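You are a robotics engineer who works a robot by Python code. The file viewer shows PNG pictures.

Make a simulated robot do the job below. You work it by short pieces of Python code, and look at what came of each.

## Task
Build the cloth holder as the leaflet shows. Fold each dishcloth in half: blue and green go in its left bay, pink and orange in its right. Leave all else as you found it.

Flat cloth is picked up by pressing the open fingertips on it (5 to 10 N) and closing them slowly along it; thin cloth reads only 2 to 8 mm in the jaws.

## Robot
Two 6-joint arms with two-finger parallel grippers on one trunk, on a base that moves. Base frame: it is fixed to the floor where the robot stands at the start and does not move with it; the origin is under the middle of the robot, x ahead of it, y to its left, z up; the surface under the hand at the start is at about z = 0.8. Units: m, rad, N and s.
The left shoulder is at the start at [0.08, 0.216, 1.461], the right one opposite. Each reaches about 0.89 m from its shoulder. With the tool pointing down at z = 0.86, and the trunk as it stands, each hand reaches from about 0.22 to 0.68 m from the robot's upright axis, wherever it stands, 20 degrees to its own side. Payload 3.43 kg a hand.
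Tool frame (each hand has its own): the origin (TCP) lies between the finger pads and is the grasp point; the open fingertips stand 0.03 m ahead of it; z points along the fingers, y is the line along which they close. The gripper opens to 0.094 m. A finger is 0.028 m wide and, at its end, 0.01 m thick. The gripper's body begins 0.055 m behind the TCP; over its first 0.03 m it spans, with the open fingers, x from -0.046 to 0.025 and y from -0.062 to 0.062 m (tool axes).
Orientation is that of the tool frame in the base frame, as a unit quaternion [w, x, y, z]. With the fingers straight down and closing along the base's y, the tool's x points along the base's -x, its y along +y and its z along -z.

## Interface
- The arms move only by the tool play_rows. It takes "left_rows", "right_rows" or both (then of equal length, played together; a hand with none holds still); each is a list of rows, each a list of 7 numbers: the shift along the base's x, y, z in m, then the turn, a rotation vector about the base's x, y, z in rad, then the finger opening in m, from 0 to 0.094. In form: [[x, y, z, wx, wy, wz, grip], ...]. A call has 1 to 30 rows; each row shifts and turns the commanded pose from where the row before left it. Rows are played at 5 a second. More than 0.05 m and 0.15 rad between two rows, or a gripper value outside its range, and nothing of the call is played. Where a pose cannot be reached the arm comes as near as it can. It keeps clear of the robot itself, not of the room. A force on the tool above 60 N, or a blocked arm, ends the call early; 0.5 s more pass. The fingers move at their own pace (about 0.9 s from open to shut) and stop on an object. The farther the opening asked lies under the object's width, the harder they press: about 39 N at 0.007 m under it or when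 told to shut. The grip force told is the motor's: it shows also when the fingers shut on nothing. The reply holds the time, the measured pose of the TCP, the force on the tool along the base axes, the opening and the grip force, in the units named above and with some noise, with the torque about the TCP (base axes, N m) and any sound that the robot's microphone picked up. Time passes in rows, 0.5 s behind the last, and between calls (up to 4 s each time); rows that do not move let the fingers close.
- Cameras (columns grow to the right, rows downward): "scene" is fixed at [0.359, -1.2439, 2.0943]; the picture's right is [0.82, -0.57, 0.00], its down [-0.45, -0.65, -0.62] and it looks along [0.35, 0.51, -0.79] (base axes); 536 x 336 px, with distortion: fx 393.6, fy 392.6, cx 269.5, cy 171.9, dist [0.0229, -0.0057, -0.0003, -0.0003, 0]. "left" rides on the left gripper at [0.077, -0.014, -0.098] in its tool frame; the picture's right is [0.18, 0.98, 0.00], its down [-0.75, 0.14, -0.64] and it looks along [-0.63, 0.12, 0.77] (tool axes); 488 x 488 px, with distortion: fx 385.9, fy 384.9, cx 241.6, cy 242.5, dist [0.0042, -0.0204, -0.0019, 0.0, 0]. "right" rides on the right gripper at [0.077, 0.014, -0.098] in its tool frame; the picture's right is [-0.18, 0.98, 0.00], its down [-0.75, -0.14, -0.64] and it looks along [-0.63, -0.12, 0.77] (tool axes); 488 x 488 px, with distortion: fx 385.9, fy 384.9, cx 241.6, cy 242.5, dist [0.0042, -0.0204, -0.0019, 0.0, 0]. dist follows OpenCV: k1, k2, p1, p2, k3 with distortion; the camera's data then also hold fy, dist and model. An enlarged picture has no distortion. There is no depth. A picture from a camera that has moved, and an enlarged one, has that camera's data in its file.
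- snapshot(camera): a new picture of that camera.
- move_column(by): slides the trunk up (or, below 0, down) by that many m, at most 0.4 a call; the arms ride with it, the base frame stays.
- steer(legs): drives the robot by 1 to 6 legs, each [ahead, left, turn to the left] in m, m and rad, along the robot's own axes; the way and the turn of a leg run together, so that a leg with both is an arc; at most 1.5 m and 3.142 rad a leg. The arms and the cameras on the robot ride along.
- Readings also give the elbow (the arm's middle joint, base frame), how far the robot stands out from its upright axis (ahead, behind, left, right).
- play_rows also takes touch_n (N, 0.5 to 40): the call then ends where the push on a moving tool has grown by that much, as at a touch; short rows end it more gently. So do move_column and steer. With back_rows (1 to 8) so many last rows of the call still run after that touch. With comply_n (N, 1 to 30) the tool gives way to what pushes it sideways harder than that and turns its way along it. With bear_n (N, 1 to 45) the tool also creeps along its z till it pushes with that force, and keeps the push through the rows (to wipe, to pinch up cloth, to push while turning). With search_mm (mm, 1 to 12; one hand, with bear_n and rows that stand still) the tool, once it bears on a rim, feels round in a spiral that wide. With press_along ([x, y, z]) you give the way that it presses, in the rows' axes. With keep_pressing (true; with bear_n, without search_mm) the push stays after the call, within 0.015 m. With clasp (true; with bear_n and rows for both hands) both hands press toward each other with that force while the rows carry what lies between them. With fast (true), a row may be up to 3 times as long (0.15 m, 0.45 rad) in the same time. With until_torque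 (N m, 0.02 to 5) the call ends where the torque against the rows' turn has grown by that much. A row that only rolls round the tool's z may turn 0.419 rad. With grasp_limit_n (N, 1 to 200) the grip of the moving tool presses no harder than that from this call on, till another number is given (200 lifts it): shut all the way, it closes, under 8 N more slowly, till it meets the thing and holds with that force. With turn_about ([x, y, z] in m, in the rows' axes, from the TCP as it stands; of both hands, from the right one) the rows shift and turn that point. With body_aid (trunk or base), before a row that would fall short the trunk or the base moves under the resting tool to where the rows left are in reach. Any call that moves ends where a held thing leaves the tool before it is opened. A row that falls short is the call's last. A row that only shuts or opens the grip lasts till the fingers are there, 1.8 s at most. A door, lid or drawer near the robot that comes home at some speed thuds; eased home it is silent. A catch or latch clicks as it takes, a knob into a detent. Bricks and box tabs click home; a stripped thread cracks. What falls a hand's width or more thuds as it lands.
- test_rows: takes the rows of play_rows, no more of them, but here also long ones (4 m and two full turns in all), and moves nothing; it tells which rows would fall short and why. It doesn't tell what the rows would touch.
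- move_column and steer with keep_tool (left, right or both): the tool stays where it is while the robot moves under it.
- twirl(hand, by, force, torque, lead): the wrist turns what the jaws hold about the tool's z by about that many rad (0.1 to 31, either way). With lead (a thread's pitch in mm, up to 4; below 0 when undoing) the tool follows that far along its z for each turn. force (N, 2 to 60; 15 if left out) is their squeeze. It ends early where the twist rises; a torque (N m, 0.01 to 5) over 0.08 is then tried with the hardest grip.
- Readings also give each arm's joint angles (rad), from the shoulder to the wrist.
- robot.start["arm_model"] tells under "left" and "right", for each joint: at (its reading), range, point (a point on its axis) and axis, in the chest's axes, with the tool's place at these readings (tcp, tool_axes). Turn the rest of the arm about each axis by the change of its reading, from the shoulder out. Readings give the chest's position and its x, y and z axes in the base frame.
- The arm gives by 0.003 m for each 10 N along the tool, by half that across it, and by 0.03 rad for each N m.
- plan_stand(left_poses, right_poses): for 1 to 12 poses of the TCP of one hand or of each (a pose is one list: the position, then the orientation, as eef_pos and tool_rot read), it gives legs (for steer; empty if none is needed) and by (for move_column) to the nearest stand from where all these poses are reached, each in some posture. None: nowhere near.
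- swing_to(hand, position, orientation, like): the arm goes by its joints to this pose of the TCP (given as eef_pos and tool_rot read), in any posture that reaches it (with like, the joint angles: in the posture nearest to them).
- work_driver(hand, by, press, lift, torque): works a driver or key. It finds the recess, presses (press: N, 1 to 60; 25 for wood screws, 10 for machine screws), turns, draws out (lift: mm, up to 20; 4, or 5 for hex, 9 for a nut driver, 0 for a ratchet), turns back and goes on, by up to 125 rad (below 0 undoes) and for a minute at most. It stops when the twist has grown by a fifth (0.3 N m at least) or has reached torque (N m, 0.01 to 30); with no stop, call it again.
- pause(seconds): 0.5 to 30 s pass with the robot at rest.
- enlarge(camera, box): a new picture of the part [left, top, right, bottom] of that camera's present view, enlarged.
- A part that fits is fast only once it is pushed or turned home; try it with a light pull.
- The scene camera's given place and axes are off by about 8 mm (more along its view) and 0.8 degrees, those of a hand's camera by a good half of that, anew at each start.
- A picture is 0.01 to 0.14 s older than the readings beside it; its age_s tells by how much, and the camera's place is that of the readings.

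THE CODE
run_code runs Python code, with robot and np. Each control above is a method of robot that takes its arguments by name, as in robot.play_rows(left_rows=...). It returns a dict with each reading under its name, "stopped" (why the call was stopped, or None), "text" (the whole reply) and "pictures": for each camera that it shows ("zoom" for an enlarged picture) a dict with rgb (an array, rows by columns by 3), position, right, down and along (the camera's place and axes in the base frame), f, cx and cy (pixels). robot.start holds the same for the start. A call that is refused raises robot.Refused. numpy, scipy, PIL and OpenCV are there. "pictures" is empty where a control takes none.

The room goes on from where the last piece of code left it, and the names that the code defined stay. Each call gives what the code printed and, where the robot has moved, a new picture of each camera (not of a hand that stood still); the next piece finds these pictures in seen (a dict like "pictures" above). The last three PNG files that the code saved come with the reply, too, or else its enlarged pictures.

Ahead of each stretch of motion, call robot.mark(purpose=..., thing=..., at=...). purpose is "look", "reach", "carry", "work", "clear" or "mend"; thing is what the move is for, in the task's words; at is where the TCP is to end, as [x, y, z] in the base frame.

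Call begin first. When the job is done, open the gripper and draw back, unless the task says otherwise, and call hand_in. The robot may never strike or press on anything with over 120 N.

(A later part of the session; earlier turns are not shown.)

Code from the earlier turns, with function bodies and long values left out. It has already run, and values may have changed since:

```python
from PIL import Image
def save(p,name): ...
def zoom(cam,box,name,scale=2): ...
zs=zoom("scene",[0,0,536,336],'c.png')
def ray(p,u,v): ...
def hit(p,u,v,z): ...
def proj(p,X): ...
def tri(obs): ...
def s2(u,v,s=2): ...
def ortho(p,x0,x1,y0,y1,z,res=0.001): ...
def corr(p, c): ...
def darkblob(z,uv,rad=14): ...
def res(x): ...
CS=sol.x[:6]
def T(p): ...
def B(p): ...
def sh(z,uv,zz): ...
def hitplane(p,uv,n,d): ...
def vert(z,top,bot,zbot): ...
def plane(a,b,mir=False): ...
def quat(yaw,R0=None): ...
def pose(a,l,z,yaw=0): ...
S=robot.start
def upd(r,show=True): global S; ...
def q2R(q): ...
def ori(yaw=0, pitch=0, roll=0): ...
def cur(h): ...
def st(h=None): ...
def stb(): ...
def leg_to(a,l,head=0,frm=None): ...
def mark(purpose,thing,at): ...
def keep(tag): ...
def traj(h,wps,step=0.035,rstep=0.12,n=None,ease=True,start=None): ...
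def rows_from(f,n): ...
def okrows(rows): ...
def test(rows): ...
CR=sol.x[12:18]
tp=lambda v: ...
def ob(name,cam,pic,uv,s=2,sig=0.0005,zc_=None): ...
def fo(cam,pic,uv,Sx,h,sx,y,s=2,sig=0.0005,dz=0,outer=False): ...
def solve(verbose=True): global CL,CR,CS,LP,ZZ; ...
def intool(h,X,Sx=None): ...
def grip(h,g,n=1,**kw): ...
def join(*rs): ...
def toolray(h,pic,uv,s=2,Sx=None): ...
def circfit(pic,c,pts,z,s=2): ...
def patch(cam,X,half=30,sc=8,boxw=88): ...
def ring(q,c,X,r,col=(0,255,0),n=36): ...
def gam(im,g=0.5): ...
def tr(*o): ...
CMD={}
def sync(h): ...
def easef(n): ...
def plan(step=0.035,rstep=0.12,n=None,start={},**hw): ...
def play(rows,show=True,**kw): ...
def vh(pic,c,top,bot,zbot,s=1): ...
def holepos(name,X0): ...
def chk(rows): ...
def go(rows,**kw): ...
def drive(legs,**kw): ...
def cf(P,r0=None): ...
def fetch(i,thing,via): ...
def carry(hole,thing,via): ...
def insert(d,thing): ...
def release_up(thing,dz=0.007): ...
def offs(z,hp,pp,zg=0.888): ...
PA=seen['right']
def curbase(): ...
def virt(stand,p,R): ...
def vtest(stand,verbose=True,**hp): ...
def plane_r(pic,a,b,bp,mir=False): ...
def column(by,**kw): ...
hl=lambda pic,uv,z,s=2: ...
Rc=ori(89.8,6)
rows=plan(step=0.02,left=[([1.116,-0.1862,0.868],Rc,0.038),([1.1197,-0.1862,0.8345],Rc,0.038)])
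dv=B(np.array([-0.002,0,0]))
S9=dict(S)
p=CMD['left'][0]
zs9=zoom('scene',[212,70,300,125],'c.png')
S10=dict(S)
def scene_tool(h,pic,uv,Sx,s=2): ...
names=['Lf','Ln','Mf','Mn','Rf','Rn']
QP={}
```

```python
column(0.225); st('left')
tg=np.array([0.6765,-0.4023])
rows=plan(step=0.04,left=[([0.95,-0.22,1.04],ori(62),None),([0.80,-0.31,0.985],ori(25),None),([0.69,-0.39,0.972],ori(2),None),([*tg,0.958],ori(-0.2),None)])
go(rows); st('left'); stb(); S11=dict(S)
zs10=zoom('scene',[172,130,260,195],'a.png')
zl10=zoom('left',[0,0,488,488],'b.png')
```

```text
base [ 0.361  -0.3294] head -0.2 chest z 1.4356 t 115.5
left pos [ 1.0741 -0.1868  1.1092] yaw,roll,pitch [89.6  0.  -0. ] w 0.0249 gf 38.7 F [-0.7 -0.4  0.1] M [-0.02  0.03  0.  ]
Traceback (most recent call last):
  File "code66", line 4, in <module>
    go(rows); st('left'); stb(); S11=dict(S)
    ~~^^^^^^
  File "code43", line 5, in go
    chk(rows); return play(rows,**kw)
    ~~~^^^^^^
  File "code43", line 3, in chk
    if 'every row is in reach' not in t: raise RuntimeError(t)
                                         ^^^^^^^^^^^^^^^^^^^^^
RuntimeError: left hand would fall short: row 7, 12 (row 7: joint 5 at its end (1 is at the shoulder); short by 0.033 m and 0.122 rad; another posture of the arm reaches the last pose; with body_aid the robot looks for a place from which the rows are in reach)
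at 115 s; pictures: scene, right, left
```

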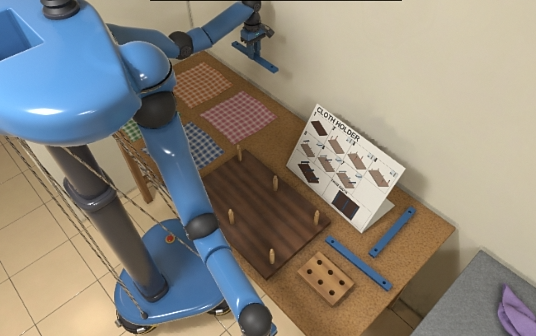

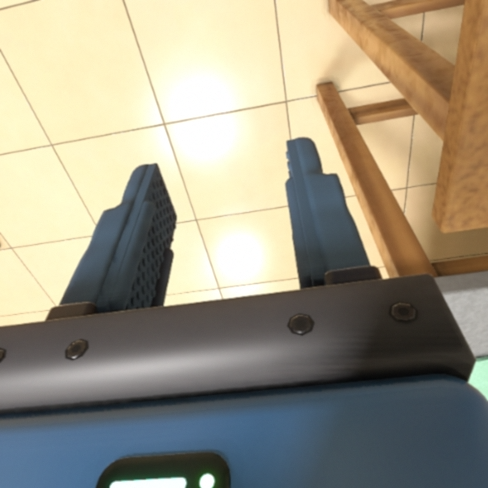

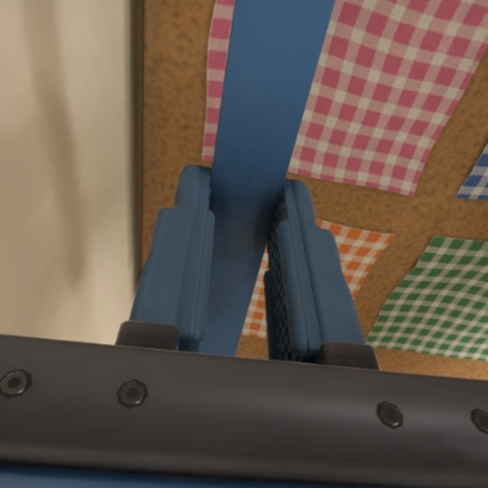

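```python
rows=plan(step=0.04,left=[([0.97,-0.21,1.02],ori(66),None),([0.81,-0.30,0.968],ori(27),None),([0.70,-0.385,0.963],ori(3),None),([*tg,0.957],ori(-0.2),None)])
go(rows); st('left'); stb(); S11=dict(S)
zs10=zoom('scene',[172,125,260,190],'a.png')
zl10=zoom('left',[0,0,488,488],'b.png')
```

```text
left pos [ 0.6771 -0.4024  0.9558] yaw,roll,pitch [-0.1  0.  -0. ] w 0.0248 gf 39.0 F [-0.7  0.4 -0.5] M [0.   0.   0.01]
base [ 0.361  -0.3294] head -0.2 chest z 1.4356 t 119.0
at 119 s; pictures: scene, left, a.png, b.png
```

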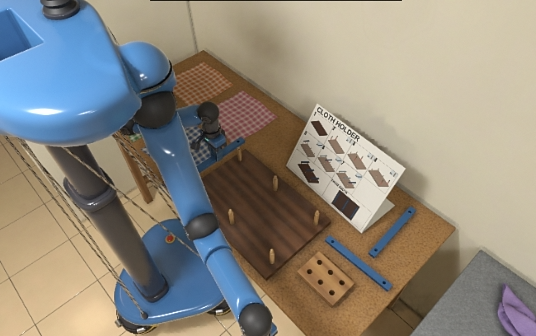

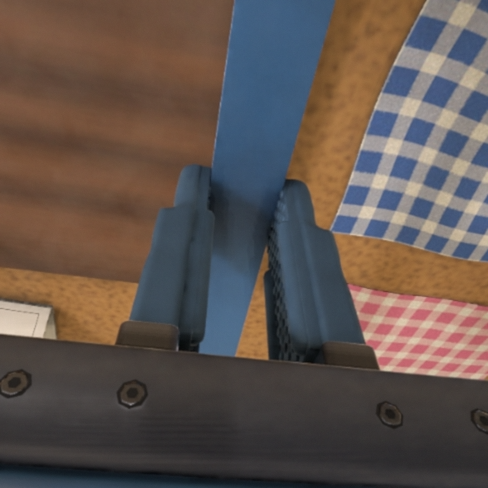

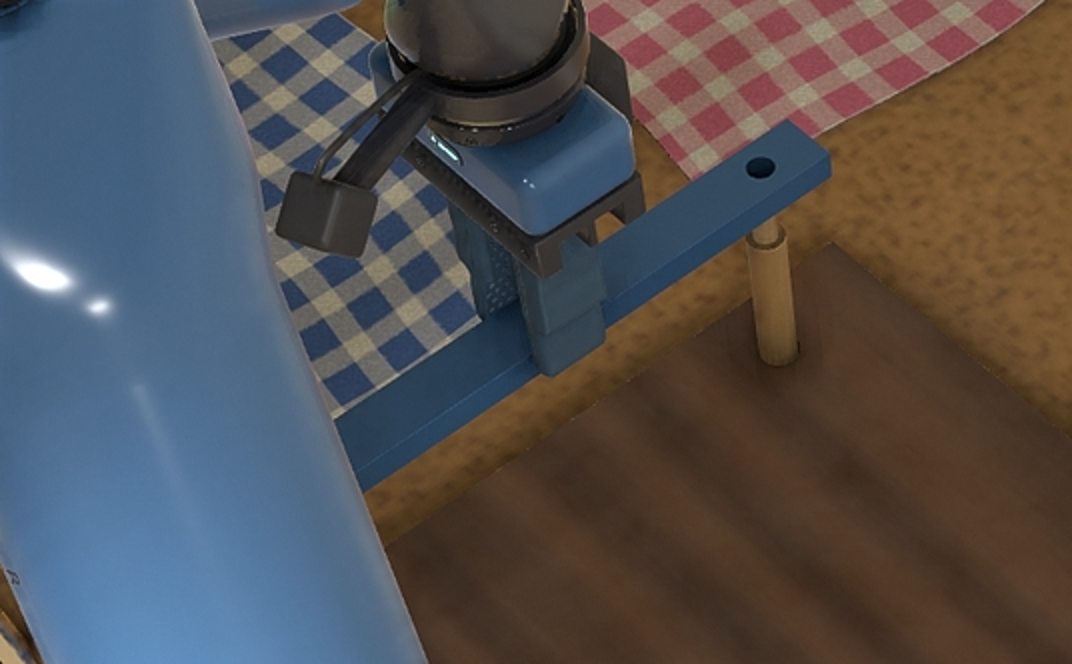

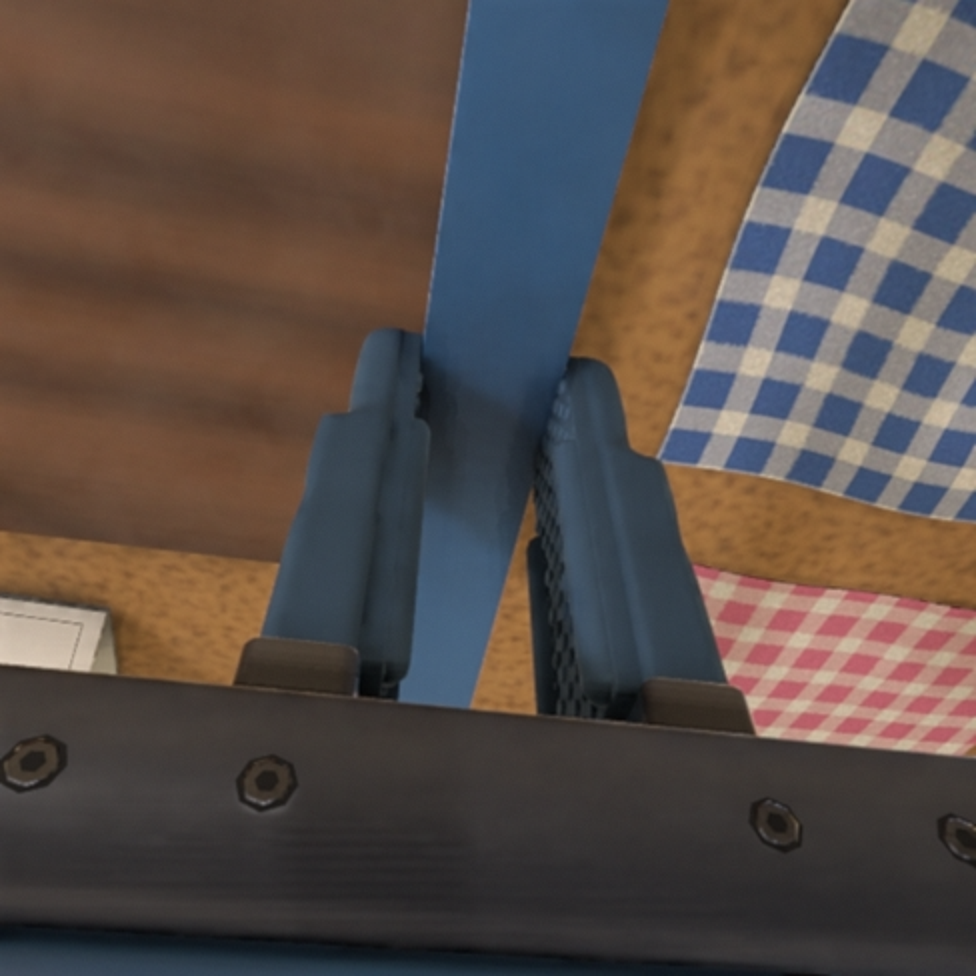

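```python
hs=lambda pic,uv,z,s=2: T(hit(corr(pic,CS),*s2(*uv,s),z))
p=cur('left')[0]; hf=hs(zs10,(760.5,167.5),p[2]-0.0202); print(hf,hf[:2]-LP['Lf'][:2])
d=-0.5*(hf[:2]-LP['Lf'][:2]); print(d)
assert np.linalg.norm(d)<0.002
p=CMD['left'][0]
mark('work','left rail',[p[0],p[1],0.927])
r=go(plan(step=0.005,left=[([*(p[:2]+d),0.950],None,None),([*(p[:2]+d),0.922],None,None)]),touch_n=8); st('left')
zs10=zoom('scene',[172,125,260,190],'a.png')
```

```text
[ 0.7861 -0.4045  0.9356] [-0.0005 -0.0021]
[0.0003 0.001 ]
STOPPED stopped in row 9 (left hand): the force on the tool changed by as much as was asked; the commanded pose now lies on the row's line, as far along as the tool got
left pos [ 0.6781 -0.4012  0.9324] yaw,roll,pitch [ 0.2 -0.   0.3] w 0.0248 gf 39.1 F [-0.2 -0.6  1.8] M [ 0.04 -0.1  -0.01]
at 121 s; pictures: scene, left, a.png
```

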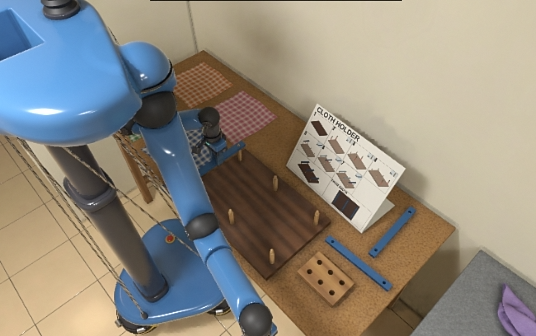

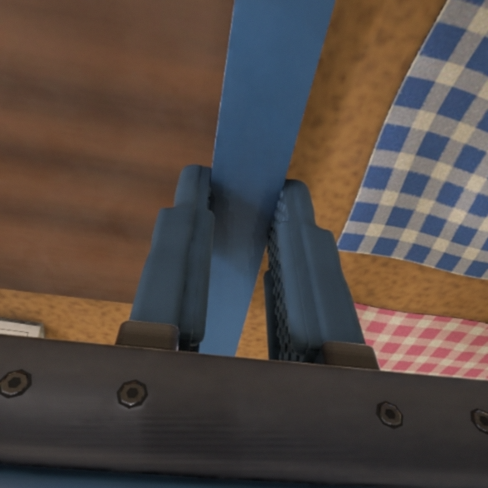

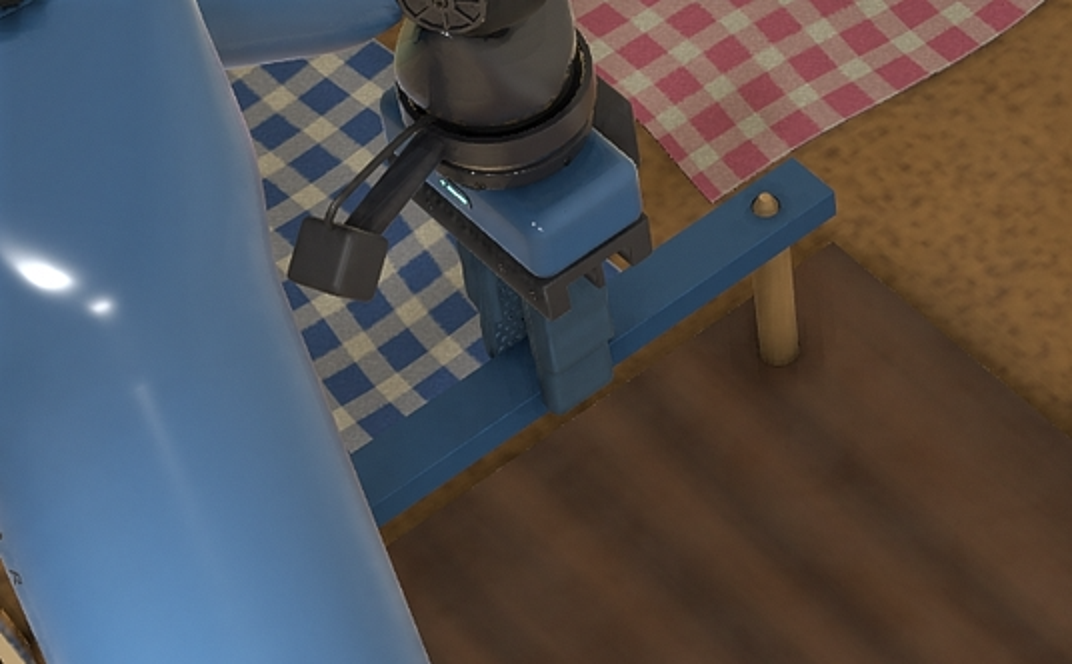

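```python
r=play({'left_rows':[[0,0,0,0,0,0,0.0]]*6},bear_n=25); st('left'); print(S['left_mean force'])
zs10=zoom('scene',[172,125,260,190],'a.png')
```

```text
left pos [ 0.676  -0.4039  0.933 ] yaw,roll,pitch [ 0.  -0.4  0.2] w 0.0248 gf 39.0 F [-1.3  0.  25. ] M [ 0.11  0.16 -0.04]
[-1.32, 0.53, 20.57]
at 123 s; pictures: scene, a.png
```

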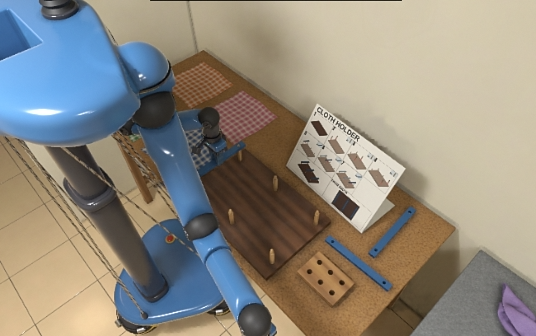

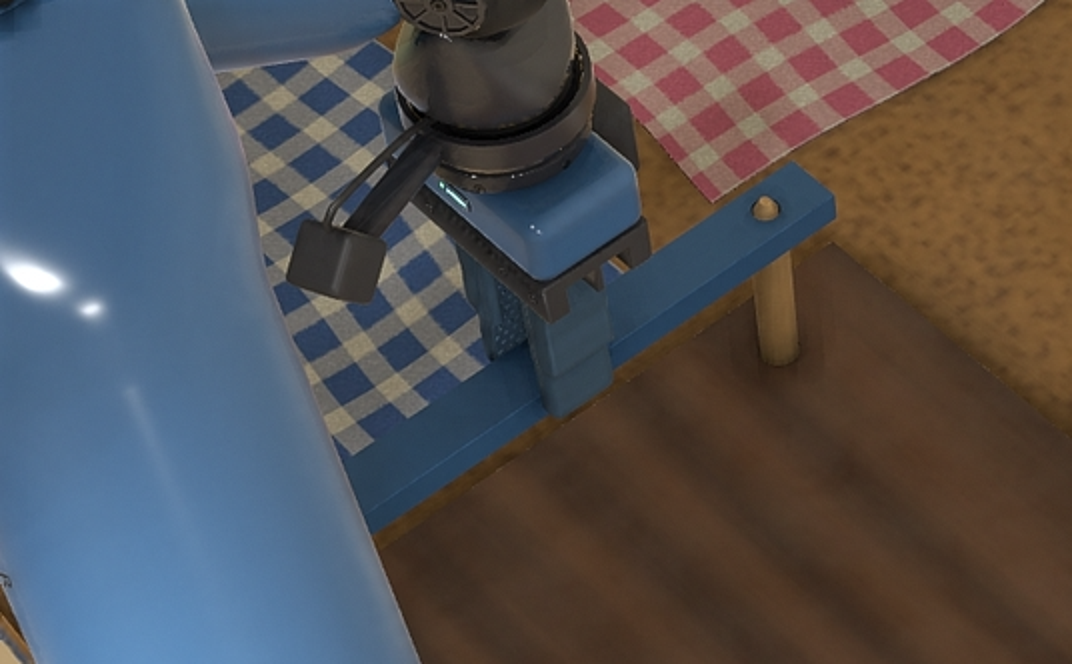

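```python
q=patch('scene',[*LP['Lf'][:2],0.87],half=70,sc=6)
ring(q,CS,[*LP['Lf'][:2],0.9135],0.0023,n=8); ring(q,CS,[*LP['Lf'][:2],0.9075],0.0058,(255,255,0),n=16); ring(q,CS,[*LP['Lf'][:2],0.8234],0.0085,(255,0,0),n=16)
Image.fromarray(gam(q['rgb'],0.8)).save('a.png')
zl11=zoom('left',[120,60,360,300],'b.png')
```

```text
at 123 s; pictures: a.png, b.png
```

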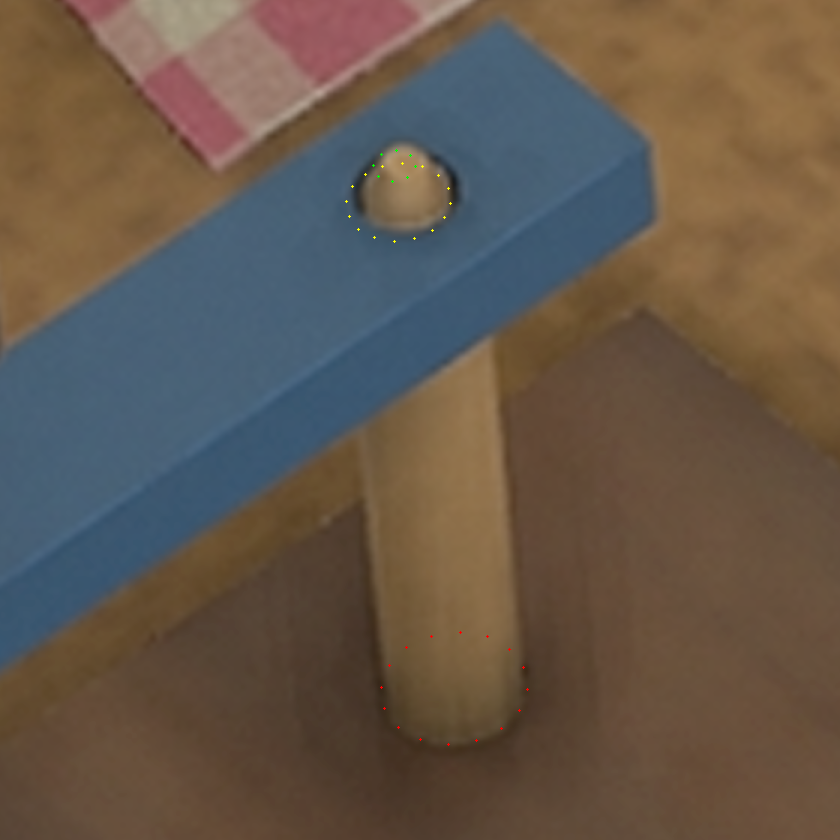

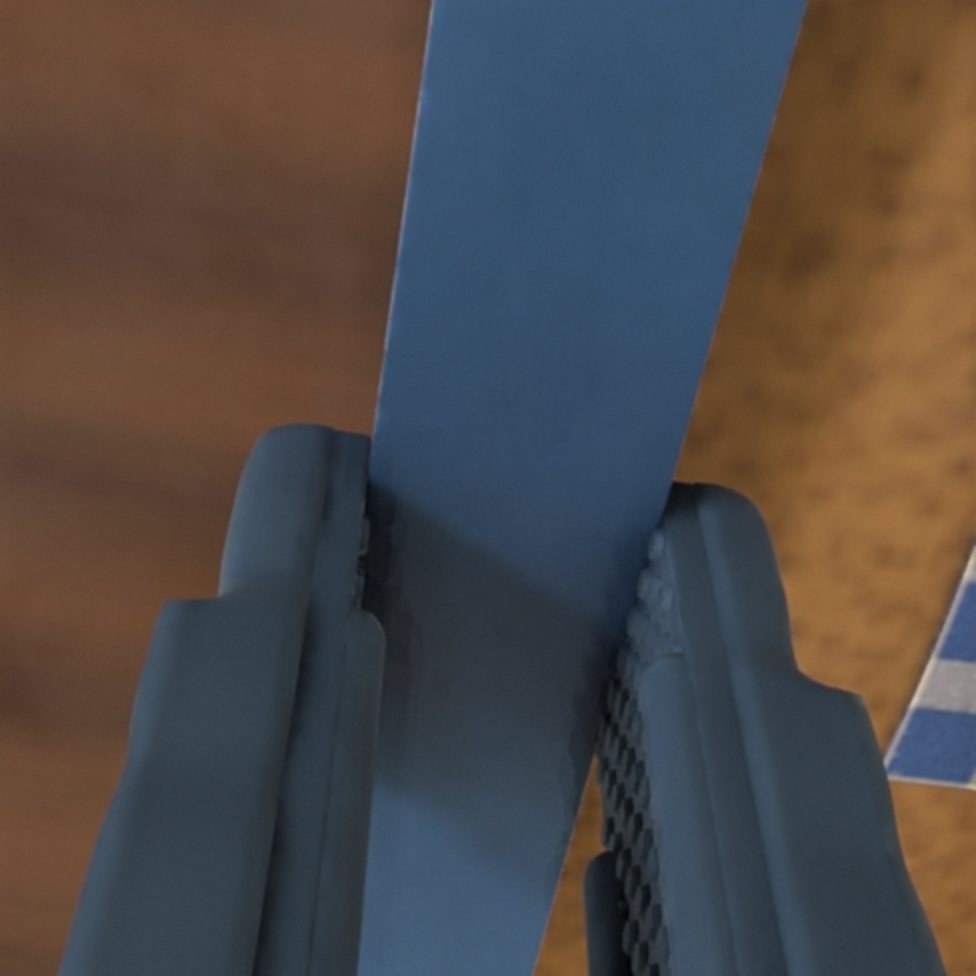

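```python
stand=(0.36,-0.725,0,1.4356)
mark('clear','left rail',[0.78,0.11,0.965])
play({'left_rows':[[0,0,0.005,0,0,0,0.0],[0,0,0.003,0,0,0,0.045],[0,0,0,0,0,0,0.045]]}); CMD['left']=(cur('left')[0],ori(-0.2)); st('left')
p=CMD['left'][0]
rows=plan(step=0.04,left=[([p[0],p[1],0.958],None,None),([p[0]+0.01,p[1]+0.04,0.964],None,None),([0.78,0.11,0.965],ori(0),0.05)],
          right=[([0.48,-0.96,0.96],None,None),([0.785,-0.636,0.962],ori(-87.9),0.046)])
go(rows); st()
mark('reach','second rail',[0.785,-1.032,0.832])
drive([leg_to(*stand[:2])]); st()
zA2=zoom('right',[120,0,400,280],'a.png'); S12=dict(S)
zs11=zoom('scene',[180,130,290,200],'b.png')
```

```text
left pos [ 0.6769 -0.4003  0.9302] yaw,roll,pitch [0.  0.1 0. ] w 0.0449 gf 0.0 F [ 0.1 -0.6 -0.7] M [-0.01  0.02  0.  ]
left pos [0.7803 0.1076 0.9651] yaw,roll,pitch [0.3 0.1 0.1] w 0.0495 gf 0.0 F [ 0.3  0.2 -0.1] M [ 0.02  0.02 -0.04]
right pos [ 0.7859 -0.6369  0.9637] yaw,roll,pitch [-88.1   0.2   0. ] w 0.046 gf 0.1 F [ 1.   0.8 -0.6] M [ 0.01  0.01 -0.02]
base [ 0.3612 -0.7205] head 0.2 chest z 1.4353 t 130.7
left pos [ 0.7785 -0.2845  0.965 ] yaw,roll,pitch [0.6 0.2 0.4] w 0.0495 gf 0.1 F [ 0.3 -0.2 -0.5] M [-0.02  0.03  0.02]
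right pos [ 0.7862 -1.0283  0.9638] yaw,roll,pitch [-87.8   0.1  -0.1] w 0.046 gf 0.0 F [-0.1 -0.2  0. ] M [ 0.05 -0.05  0.01]
at 131 s; pictures: scene, right, left, a.png, b.png
```

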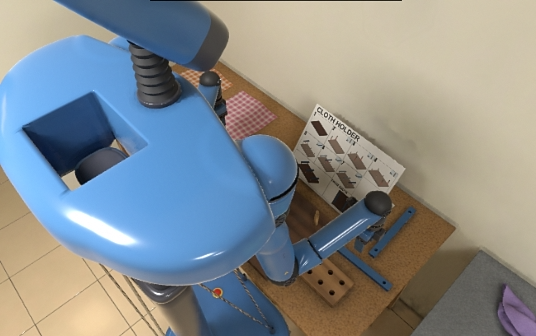

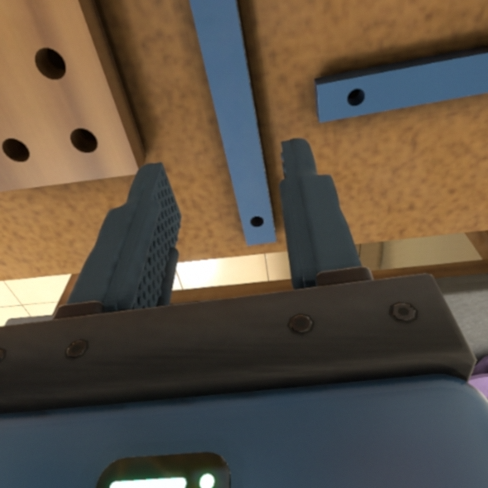

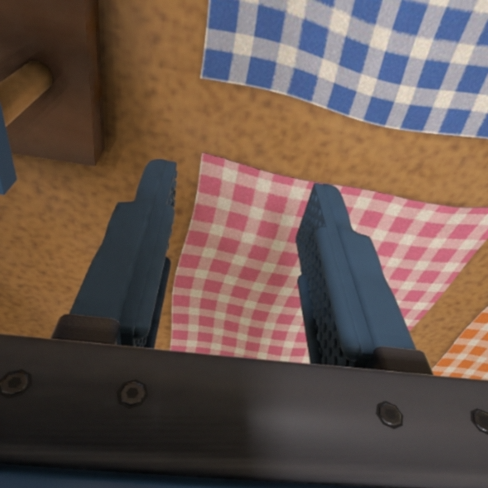

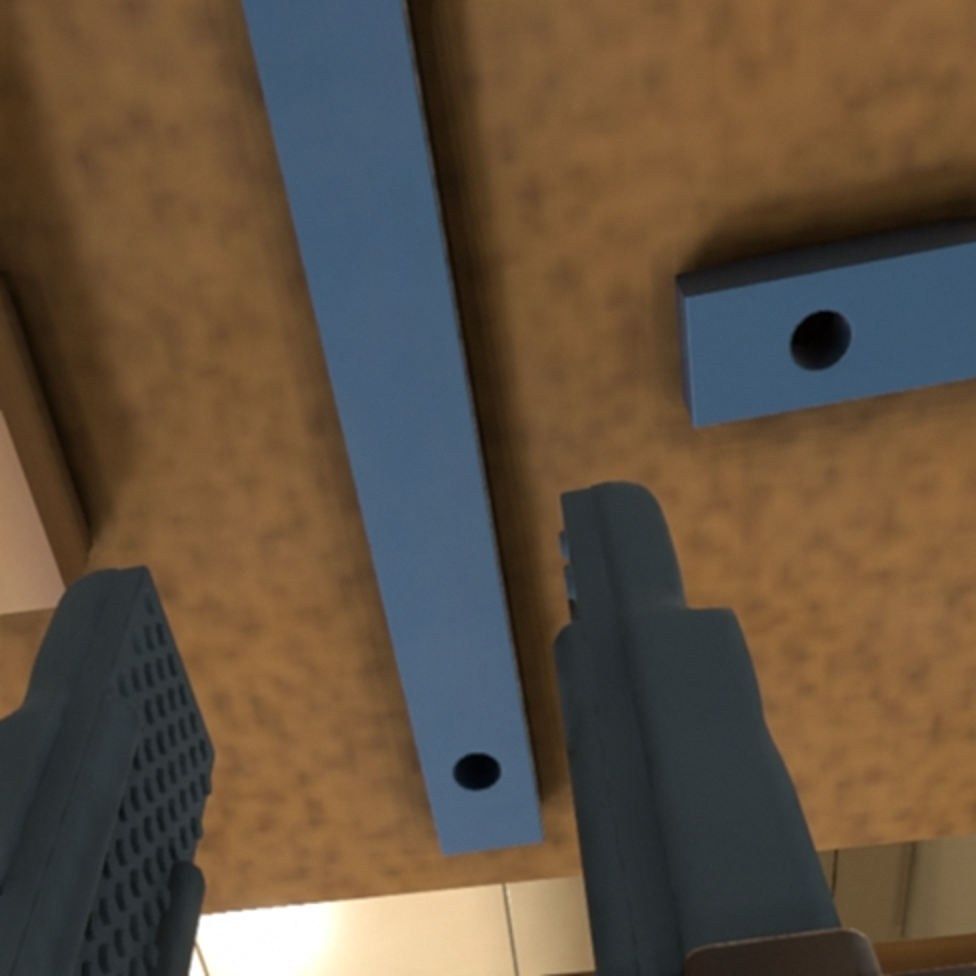

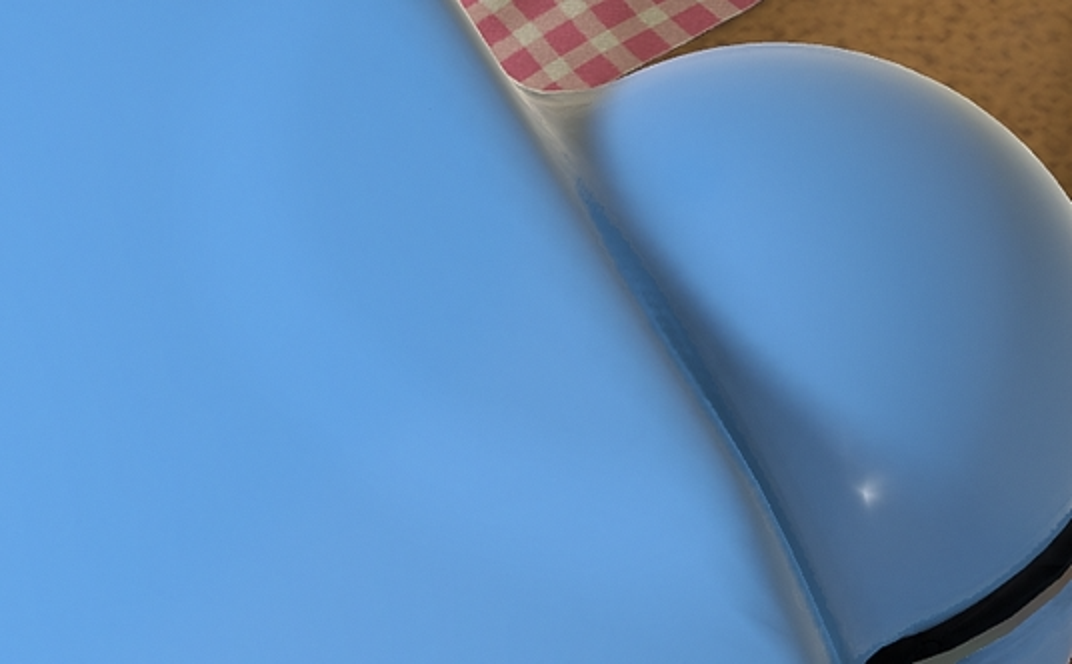

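```python
hr=lambda pic,uv,z,s=2: T(hit(corr(pic,CR),*s2(*uv,s),z))
print('A2',hr(zA2,(477,771),ZZ['rail']),LP['A2'],'B1',hr(zA2,(821,340),ZZ['rail']),LP['B1'])
e=[hr(zA2,q,ZZ['rail'])[:2] for q in [(243,0),(443,855),(404,0),(542,841)]]
print(e,[np.degrees(np.arctan2(*(e[i]-e[i+1])[::-1])) for i in (0,2)])
print('A1 from Rf view',T(hit(corr(PA,CR),80,130,ZZ['rail'])),LP['A1'])
```

```text
A2 [ 0.7902 -1.1428  0.8131] [ 0.7893 -1.1419  0.8131] B1 [ 0.8667 -1.0502  0.8131] [ 0.8661 -1.0486  0.8131]
[array([ 0.7706, -0.9807]), array([ 0.7786, -1.1679]), array([ 0.7966, -0.9844]), array([ 0.8037, -1.1669])] [np.float64(92.4341251472147), np.float64(92.21823674464254)]
A1 from Rf view [ 0.7817 -0.9213  0.8131] [ 0.7812 -0.9219  0.8131]
at 131 s; pictures: none, as the robot has not moved
```

```python
c=np.array([0.7856,-1.032]); Ra=ori(-87.8)
mark('reach','second rail',[*c,0.8325])
go(plan(step=0.035,right=[([*c,0.87],Ra,0.044),([*c,0.8325],Ra,0.044)])); st('right')
grip('right',0.0); st('right'); S13=dict(S)
for k in ('A1','A2'): print(intool('right',LP[k]))
tg=np.array([0.6763,-0.6182])
rows=plan(step=0.04,right=[([c[0]-0.005,c[1]-0.002,0.90],Ra,None),([c[0]-0.02,c[1]+0.005,0.952],ori(-84),None),([0.735,-0.96,0.963],ori(-62),None),([0.69,-0.76,0.963],ori(-18),None),([tg[0]+0.001,tg[1]-0.02,0.962],ori(-0.3),None),([*tg,0.957],ori(-0.1),None)])
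mark('carry','second rail',[*tg,0.957])
go(rows); st('right')
zA3=zoom('right',[0,0,488,488],'a.png')
```

```text
right pos [ 0.7857 -1.032   0.8326] yaw,roll,pitch [-87.6  -0.2   0.1] w 0.0439 gf 0.0 F [0.1 0.1 0.2] M [-0.01  0.    0.  ]
right pos [ 0.786  -1.0321  0.8328] yaw,roll,pitch [-87.6  -0.2   0.1] w 0.0246 gf 38.7 F [ 0.3 -0.   0. ] M [-0.04 -0.    0.01]
[ 0.1104 -0.0003  0.0193]
[-0.1098 -0.0013  0.0202]
right pos [ 0.6768 -0.6173  0.9579] yaw,roll,pitch [-0.2  0.2  0.1] w 0.0246 gf 39.0 F [ 0.5 -0.2  0.2] M [-0.02  0.02  0.04]
at 137 s; pictures: scene, right, a.png
```

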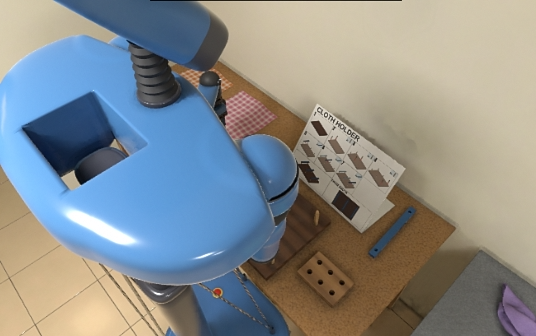

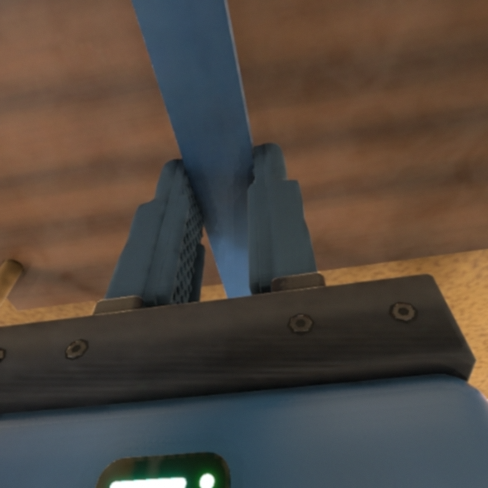

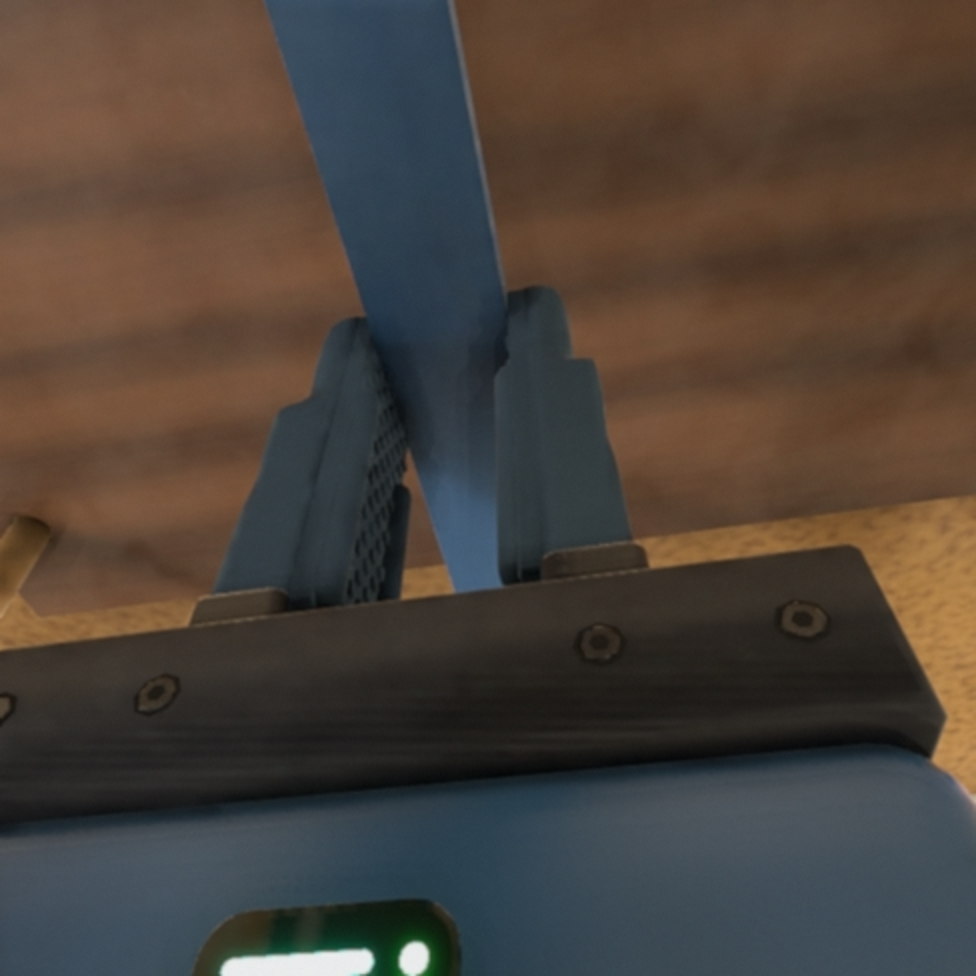

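```python
p=CMD['right'][0]
mark('work','second rail',[p[0],p[1],0.928])
r=go(plan(step=0.005,right=[([p[0],p[1]-0.0004,0.950],None,None),([p[0],p[1]-0.0004,0.921],None,None)]),touch_n=8); st('right')
```

```text
STOPPED stopped in row 9 (right hand): the force on the tool changed by as much as was asked; the commanded pose now lies on the row's line, as far along as the tool got
right pos [ 0.676  -0.6194  0.9303] yaw,roll,pitch [-0.2  0.2  0.2] w 0.0246 gf 39.2 F [0.  0.1 2. ] M [-0.03 -0.06  0.  ]
at 140 s; pictures: scene, right
```

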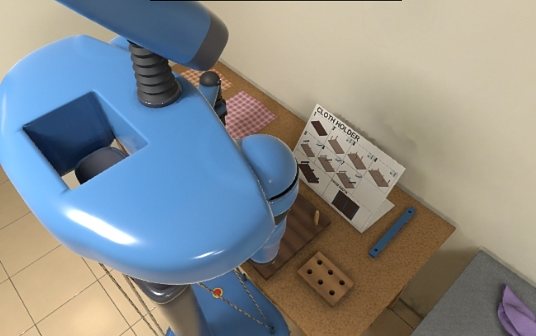

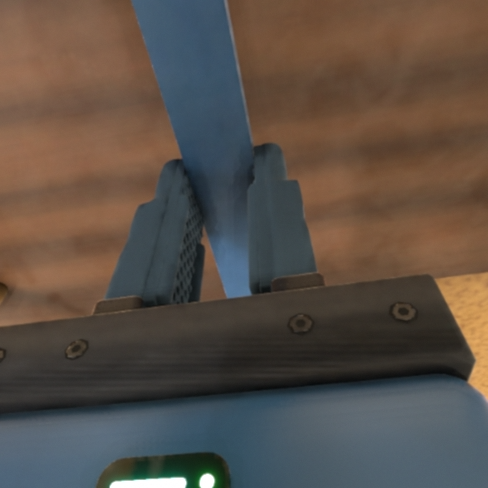

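```python
Rk=ori(-0.1)
r=play({'right_rows':[[0,0,0,0,0,0,0.0]]*6},bear_n=25); st('right'); print(S['right_mean force'])
zA3=zoom('right',[0,0,488,488],'a.png')
```

```text
right pos [ 0.6756 -0.6189  0.9299] yaw,roll,pitch [-0.2  0.3  0.3] w 0.0246 gf 39.5 F [-1.7 -1.6 25.2] M [-0.2   0.09  0.03]
[-1.23, -1.33, 20.46]
at 141 s; pictures: scene, a.png
```

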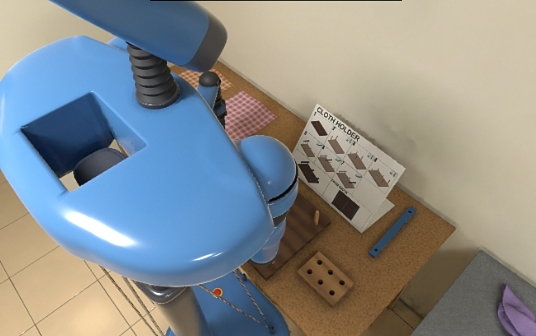

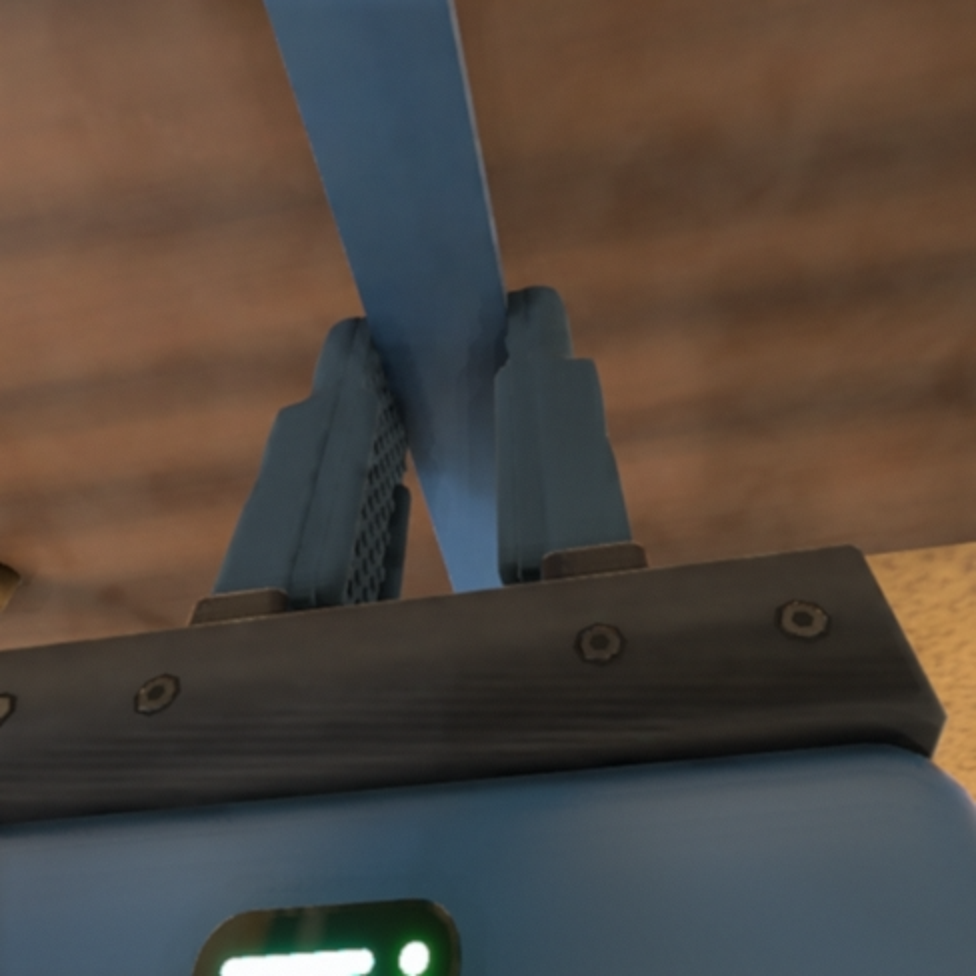

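```python
f1=hs(zs,(721,459),0.7988); f2=hs(zs,(787,404),0.7988); f0=hs(zs,(572,327),0.7988); print(f0,f1,f2)
o,d=ray(corr(zs,CS),*s2(807,334)); o=T(o); d=T(d)
n=np.cross(f2-f1,[0,0,1]); print('top right',o+d*((f1-o)@n)/(d@n))
o,d=ray(corr(zs,CS),*s2(632,204)); o=T(o); d=T(d); print('top left',o+d*((f0-o)@n)/(d@n))
c=np.array([0.9764,-1.0447]); Rb=ori(2.45)
print(vtest(curbase(),right=[([0.8,-1.05,0.95],Rb),([0.95,-1.047,0.88],Rb),([*c,0.86],Rb),([*c,0.8325],Rb)]))
```

```text
[ 0.9163 -0.548   0.7988] [ 0.8941 -0.9667  0.7988] [ 1.0841 -0.9783  0.7988]
top right [ 1.0444 -0.9759  1.0514]
top left [ 1.0637 -0.557   1.0592]
every row is in reach
at 141 s; pictures: scene
```

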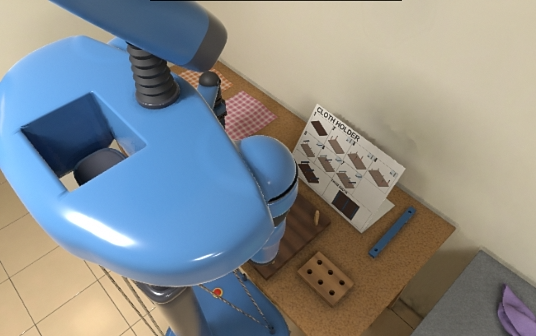

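```python
p=CMD['right'][0]
mark('clear','second rail',[p[0],p[1],0.96])
play({'right_rows':[[0,0,0.005,0,0,0,0.0],[0,0,0.003,0,0,0,0.045],[0,0,0,0,0,0,0.045]]}); CMD['right']=(cur('right')[0],Rk); st('right')
p=CMD['right'][0]
rows=plan(step=0.04,right=[([p[0],p[1],0.958],None,None),([p[0]+0.003,p[1]-0.035,0.964],None,None),([0.70,-0.88,0.964],ori(1),None),([0.79,-1.035,0.95],Rb,None),([0.90,-1.05,0.915],Rb,None),([c[0]-0.006,c[1]-0.001,0.88],Rb,0.044)])
mark('reach','third rail',[*c,0.8325]); go(rows); st('right')
zB=zoom('right',[120,0,400,280],'a.png'); S14=dict(S)
zsB=zoom('scene',[340,170,450,270],'b.png')
```

```text
right pos [ 0.6767 -0.6189  0.9274] yaw,roll,pitch [-0.2  0.2  0.2] w 0.0447 gf 0.1 F [-0.5 -0.  -0.4] M [-0.01  0.    0.  ]
right pos [ 0.9711 -1.0454  0.8803] yaw,roll,pitch [ 2.3  0.1 -0.2] w 0.0447 gf 0.1 F [0.1 0.4 1. ] M [0.02 0.01 0.02]
at 146 s; pictures: scene, right, a.png, b.png
```

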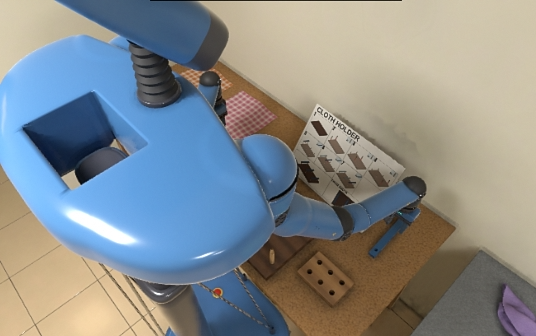

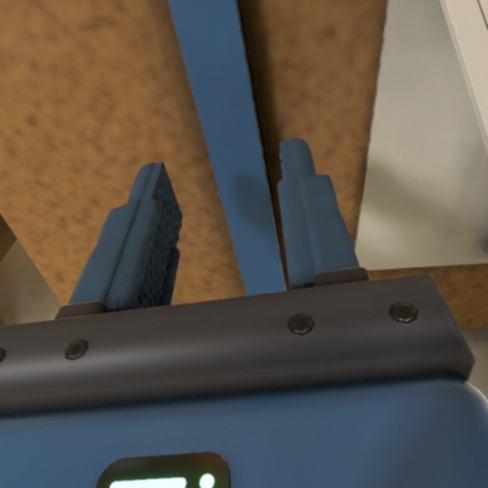

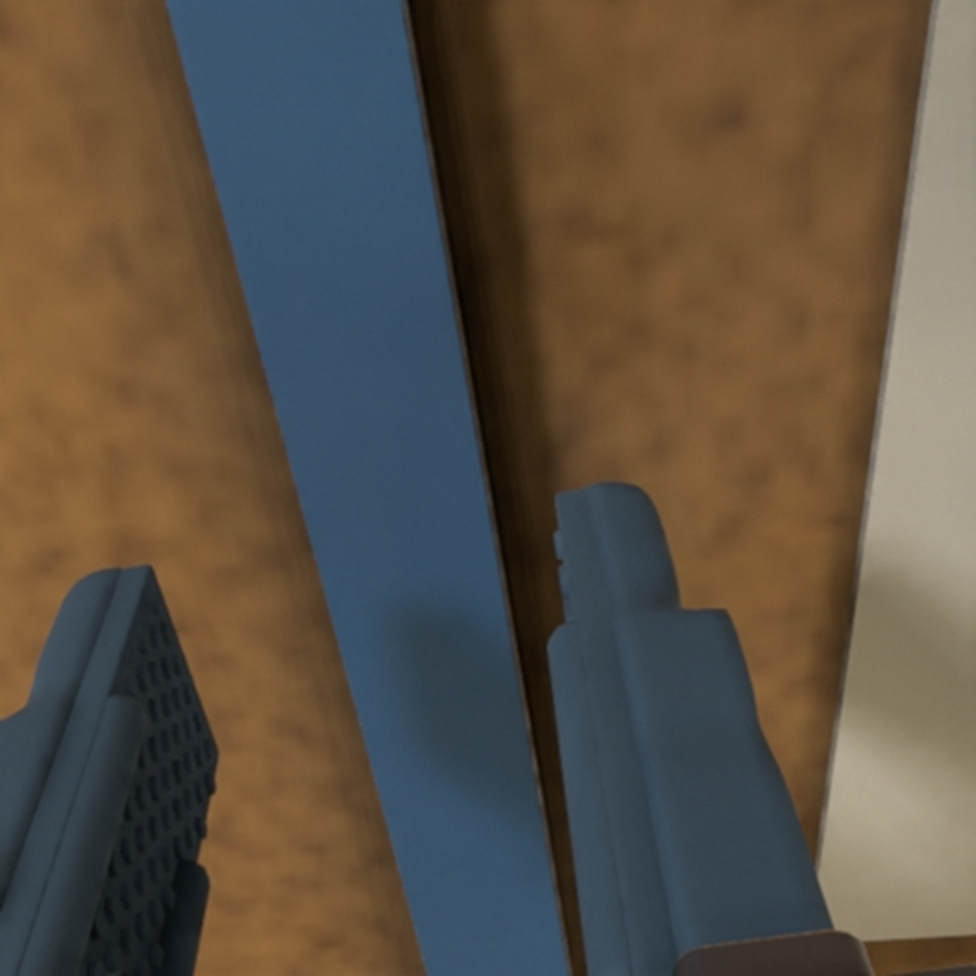

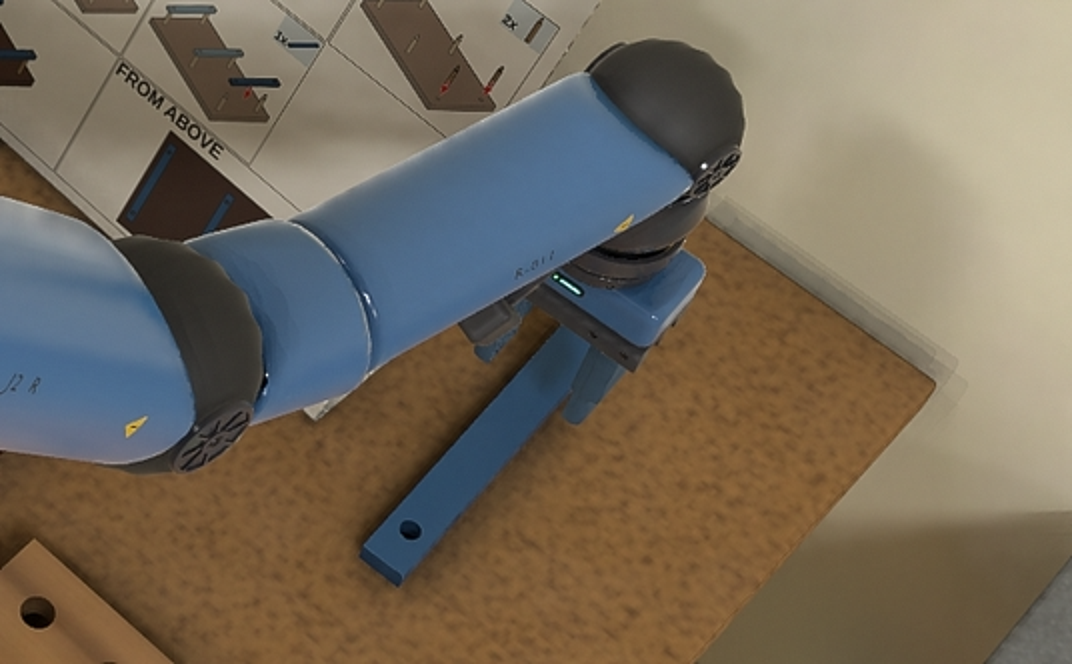

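```python
e=[hr(zB,q,ZZ['rail'])[:2] for q in [(166,0),(426,975),(405,0),(565,975)]]
mid=[(e[0]+e[2])/2,(e[1]+e[3])/2]; print(mid,np.degrees(np.arctan2(*(mid[1]-mid[0])[::-1])),np.interp(c[0],[mid[0][0],mid[1][0]],[mid[0][1],mid[1][1]]))
go(plan(step=0.02,right=[([*c,0.855],Rb,0.044),([*c,0.8325],Rb,0.044)])); st('right')
grip('right',0.0); st('right'); S15=dict(S)
for k in ('B1','B2'): print(intool('right',LP[k]))
tg=np.array([0.6753,-0.8335])
rows=plan(step=0.04,right=[([c[0]-0.008,c[1]-0.002,0.865],Rb,None),([0.86,-1.048,0.925],Rb,None),([0.75,-1.02,0.955],ori(1.5),None),([0.69,-0.92,0.963],ori(0.5),None),([tg[0]+0.001,tg[1]-0.015,0.962],ori(-0.1),None),([*tg,0.957],ori(-0.1),None)])
mark('carry','third rail',[*tg,0.957])
go(rows); st('right')
zsR=zoom('scene',[240,180,350,270],'b.png')
```

```text
[array([ 0.9122, -1.0466]), array([ 1.0672, -1.0399])] 2.4663529881082686 -1.043816266529099
right pos [ 0.977  -1.0442  0.833 ] yaw,roll,pitch [ 2.3  0.1 -0.1] w 0.0447 gf 0.0 F [-0.1  0.6  0.3] M [ 0.    0.03 -0.01]
right pos [ 0.977  -1.0438  0.8329] yaw,roll,pitch [ 2.3  0.1 -0.1] w 0.0249 gf 38.8 F [-0.4 -0.7  0.4] M [ 0.01 -0.01 -0.02]
[ 0.111  -0.0003  0.02  ]
[-0.1092  0.0001  0.0196]
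right pos [ 0.6759 -0.8331  0.9586] yaw,roll,pitch [ 0.   0.  -0.1] w 0.0249 gf 39.0 F [-0.5  0.2 -0.9] M [-0.01 -0.02  0.02]
at 152 s; pictures: scene, right, b.png
```

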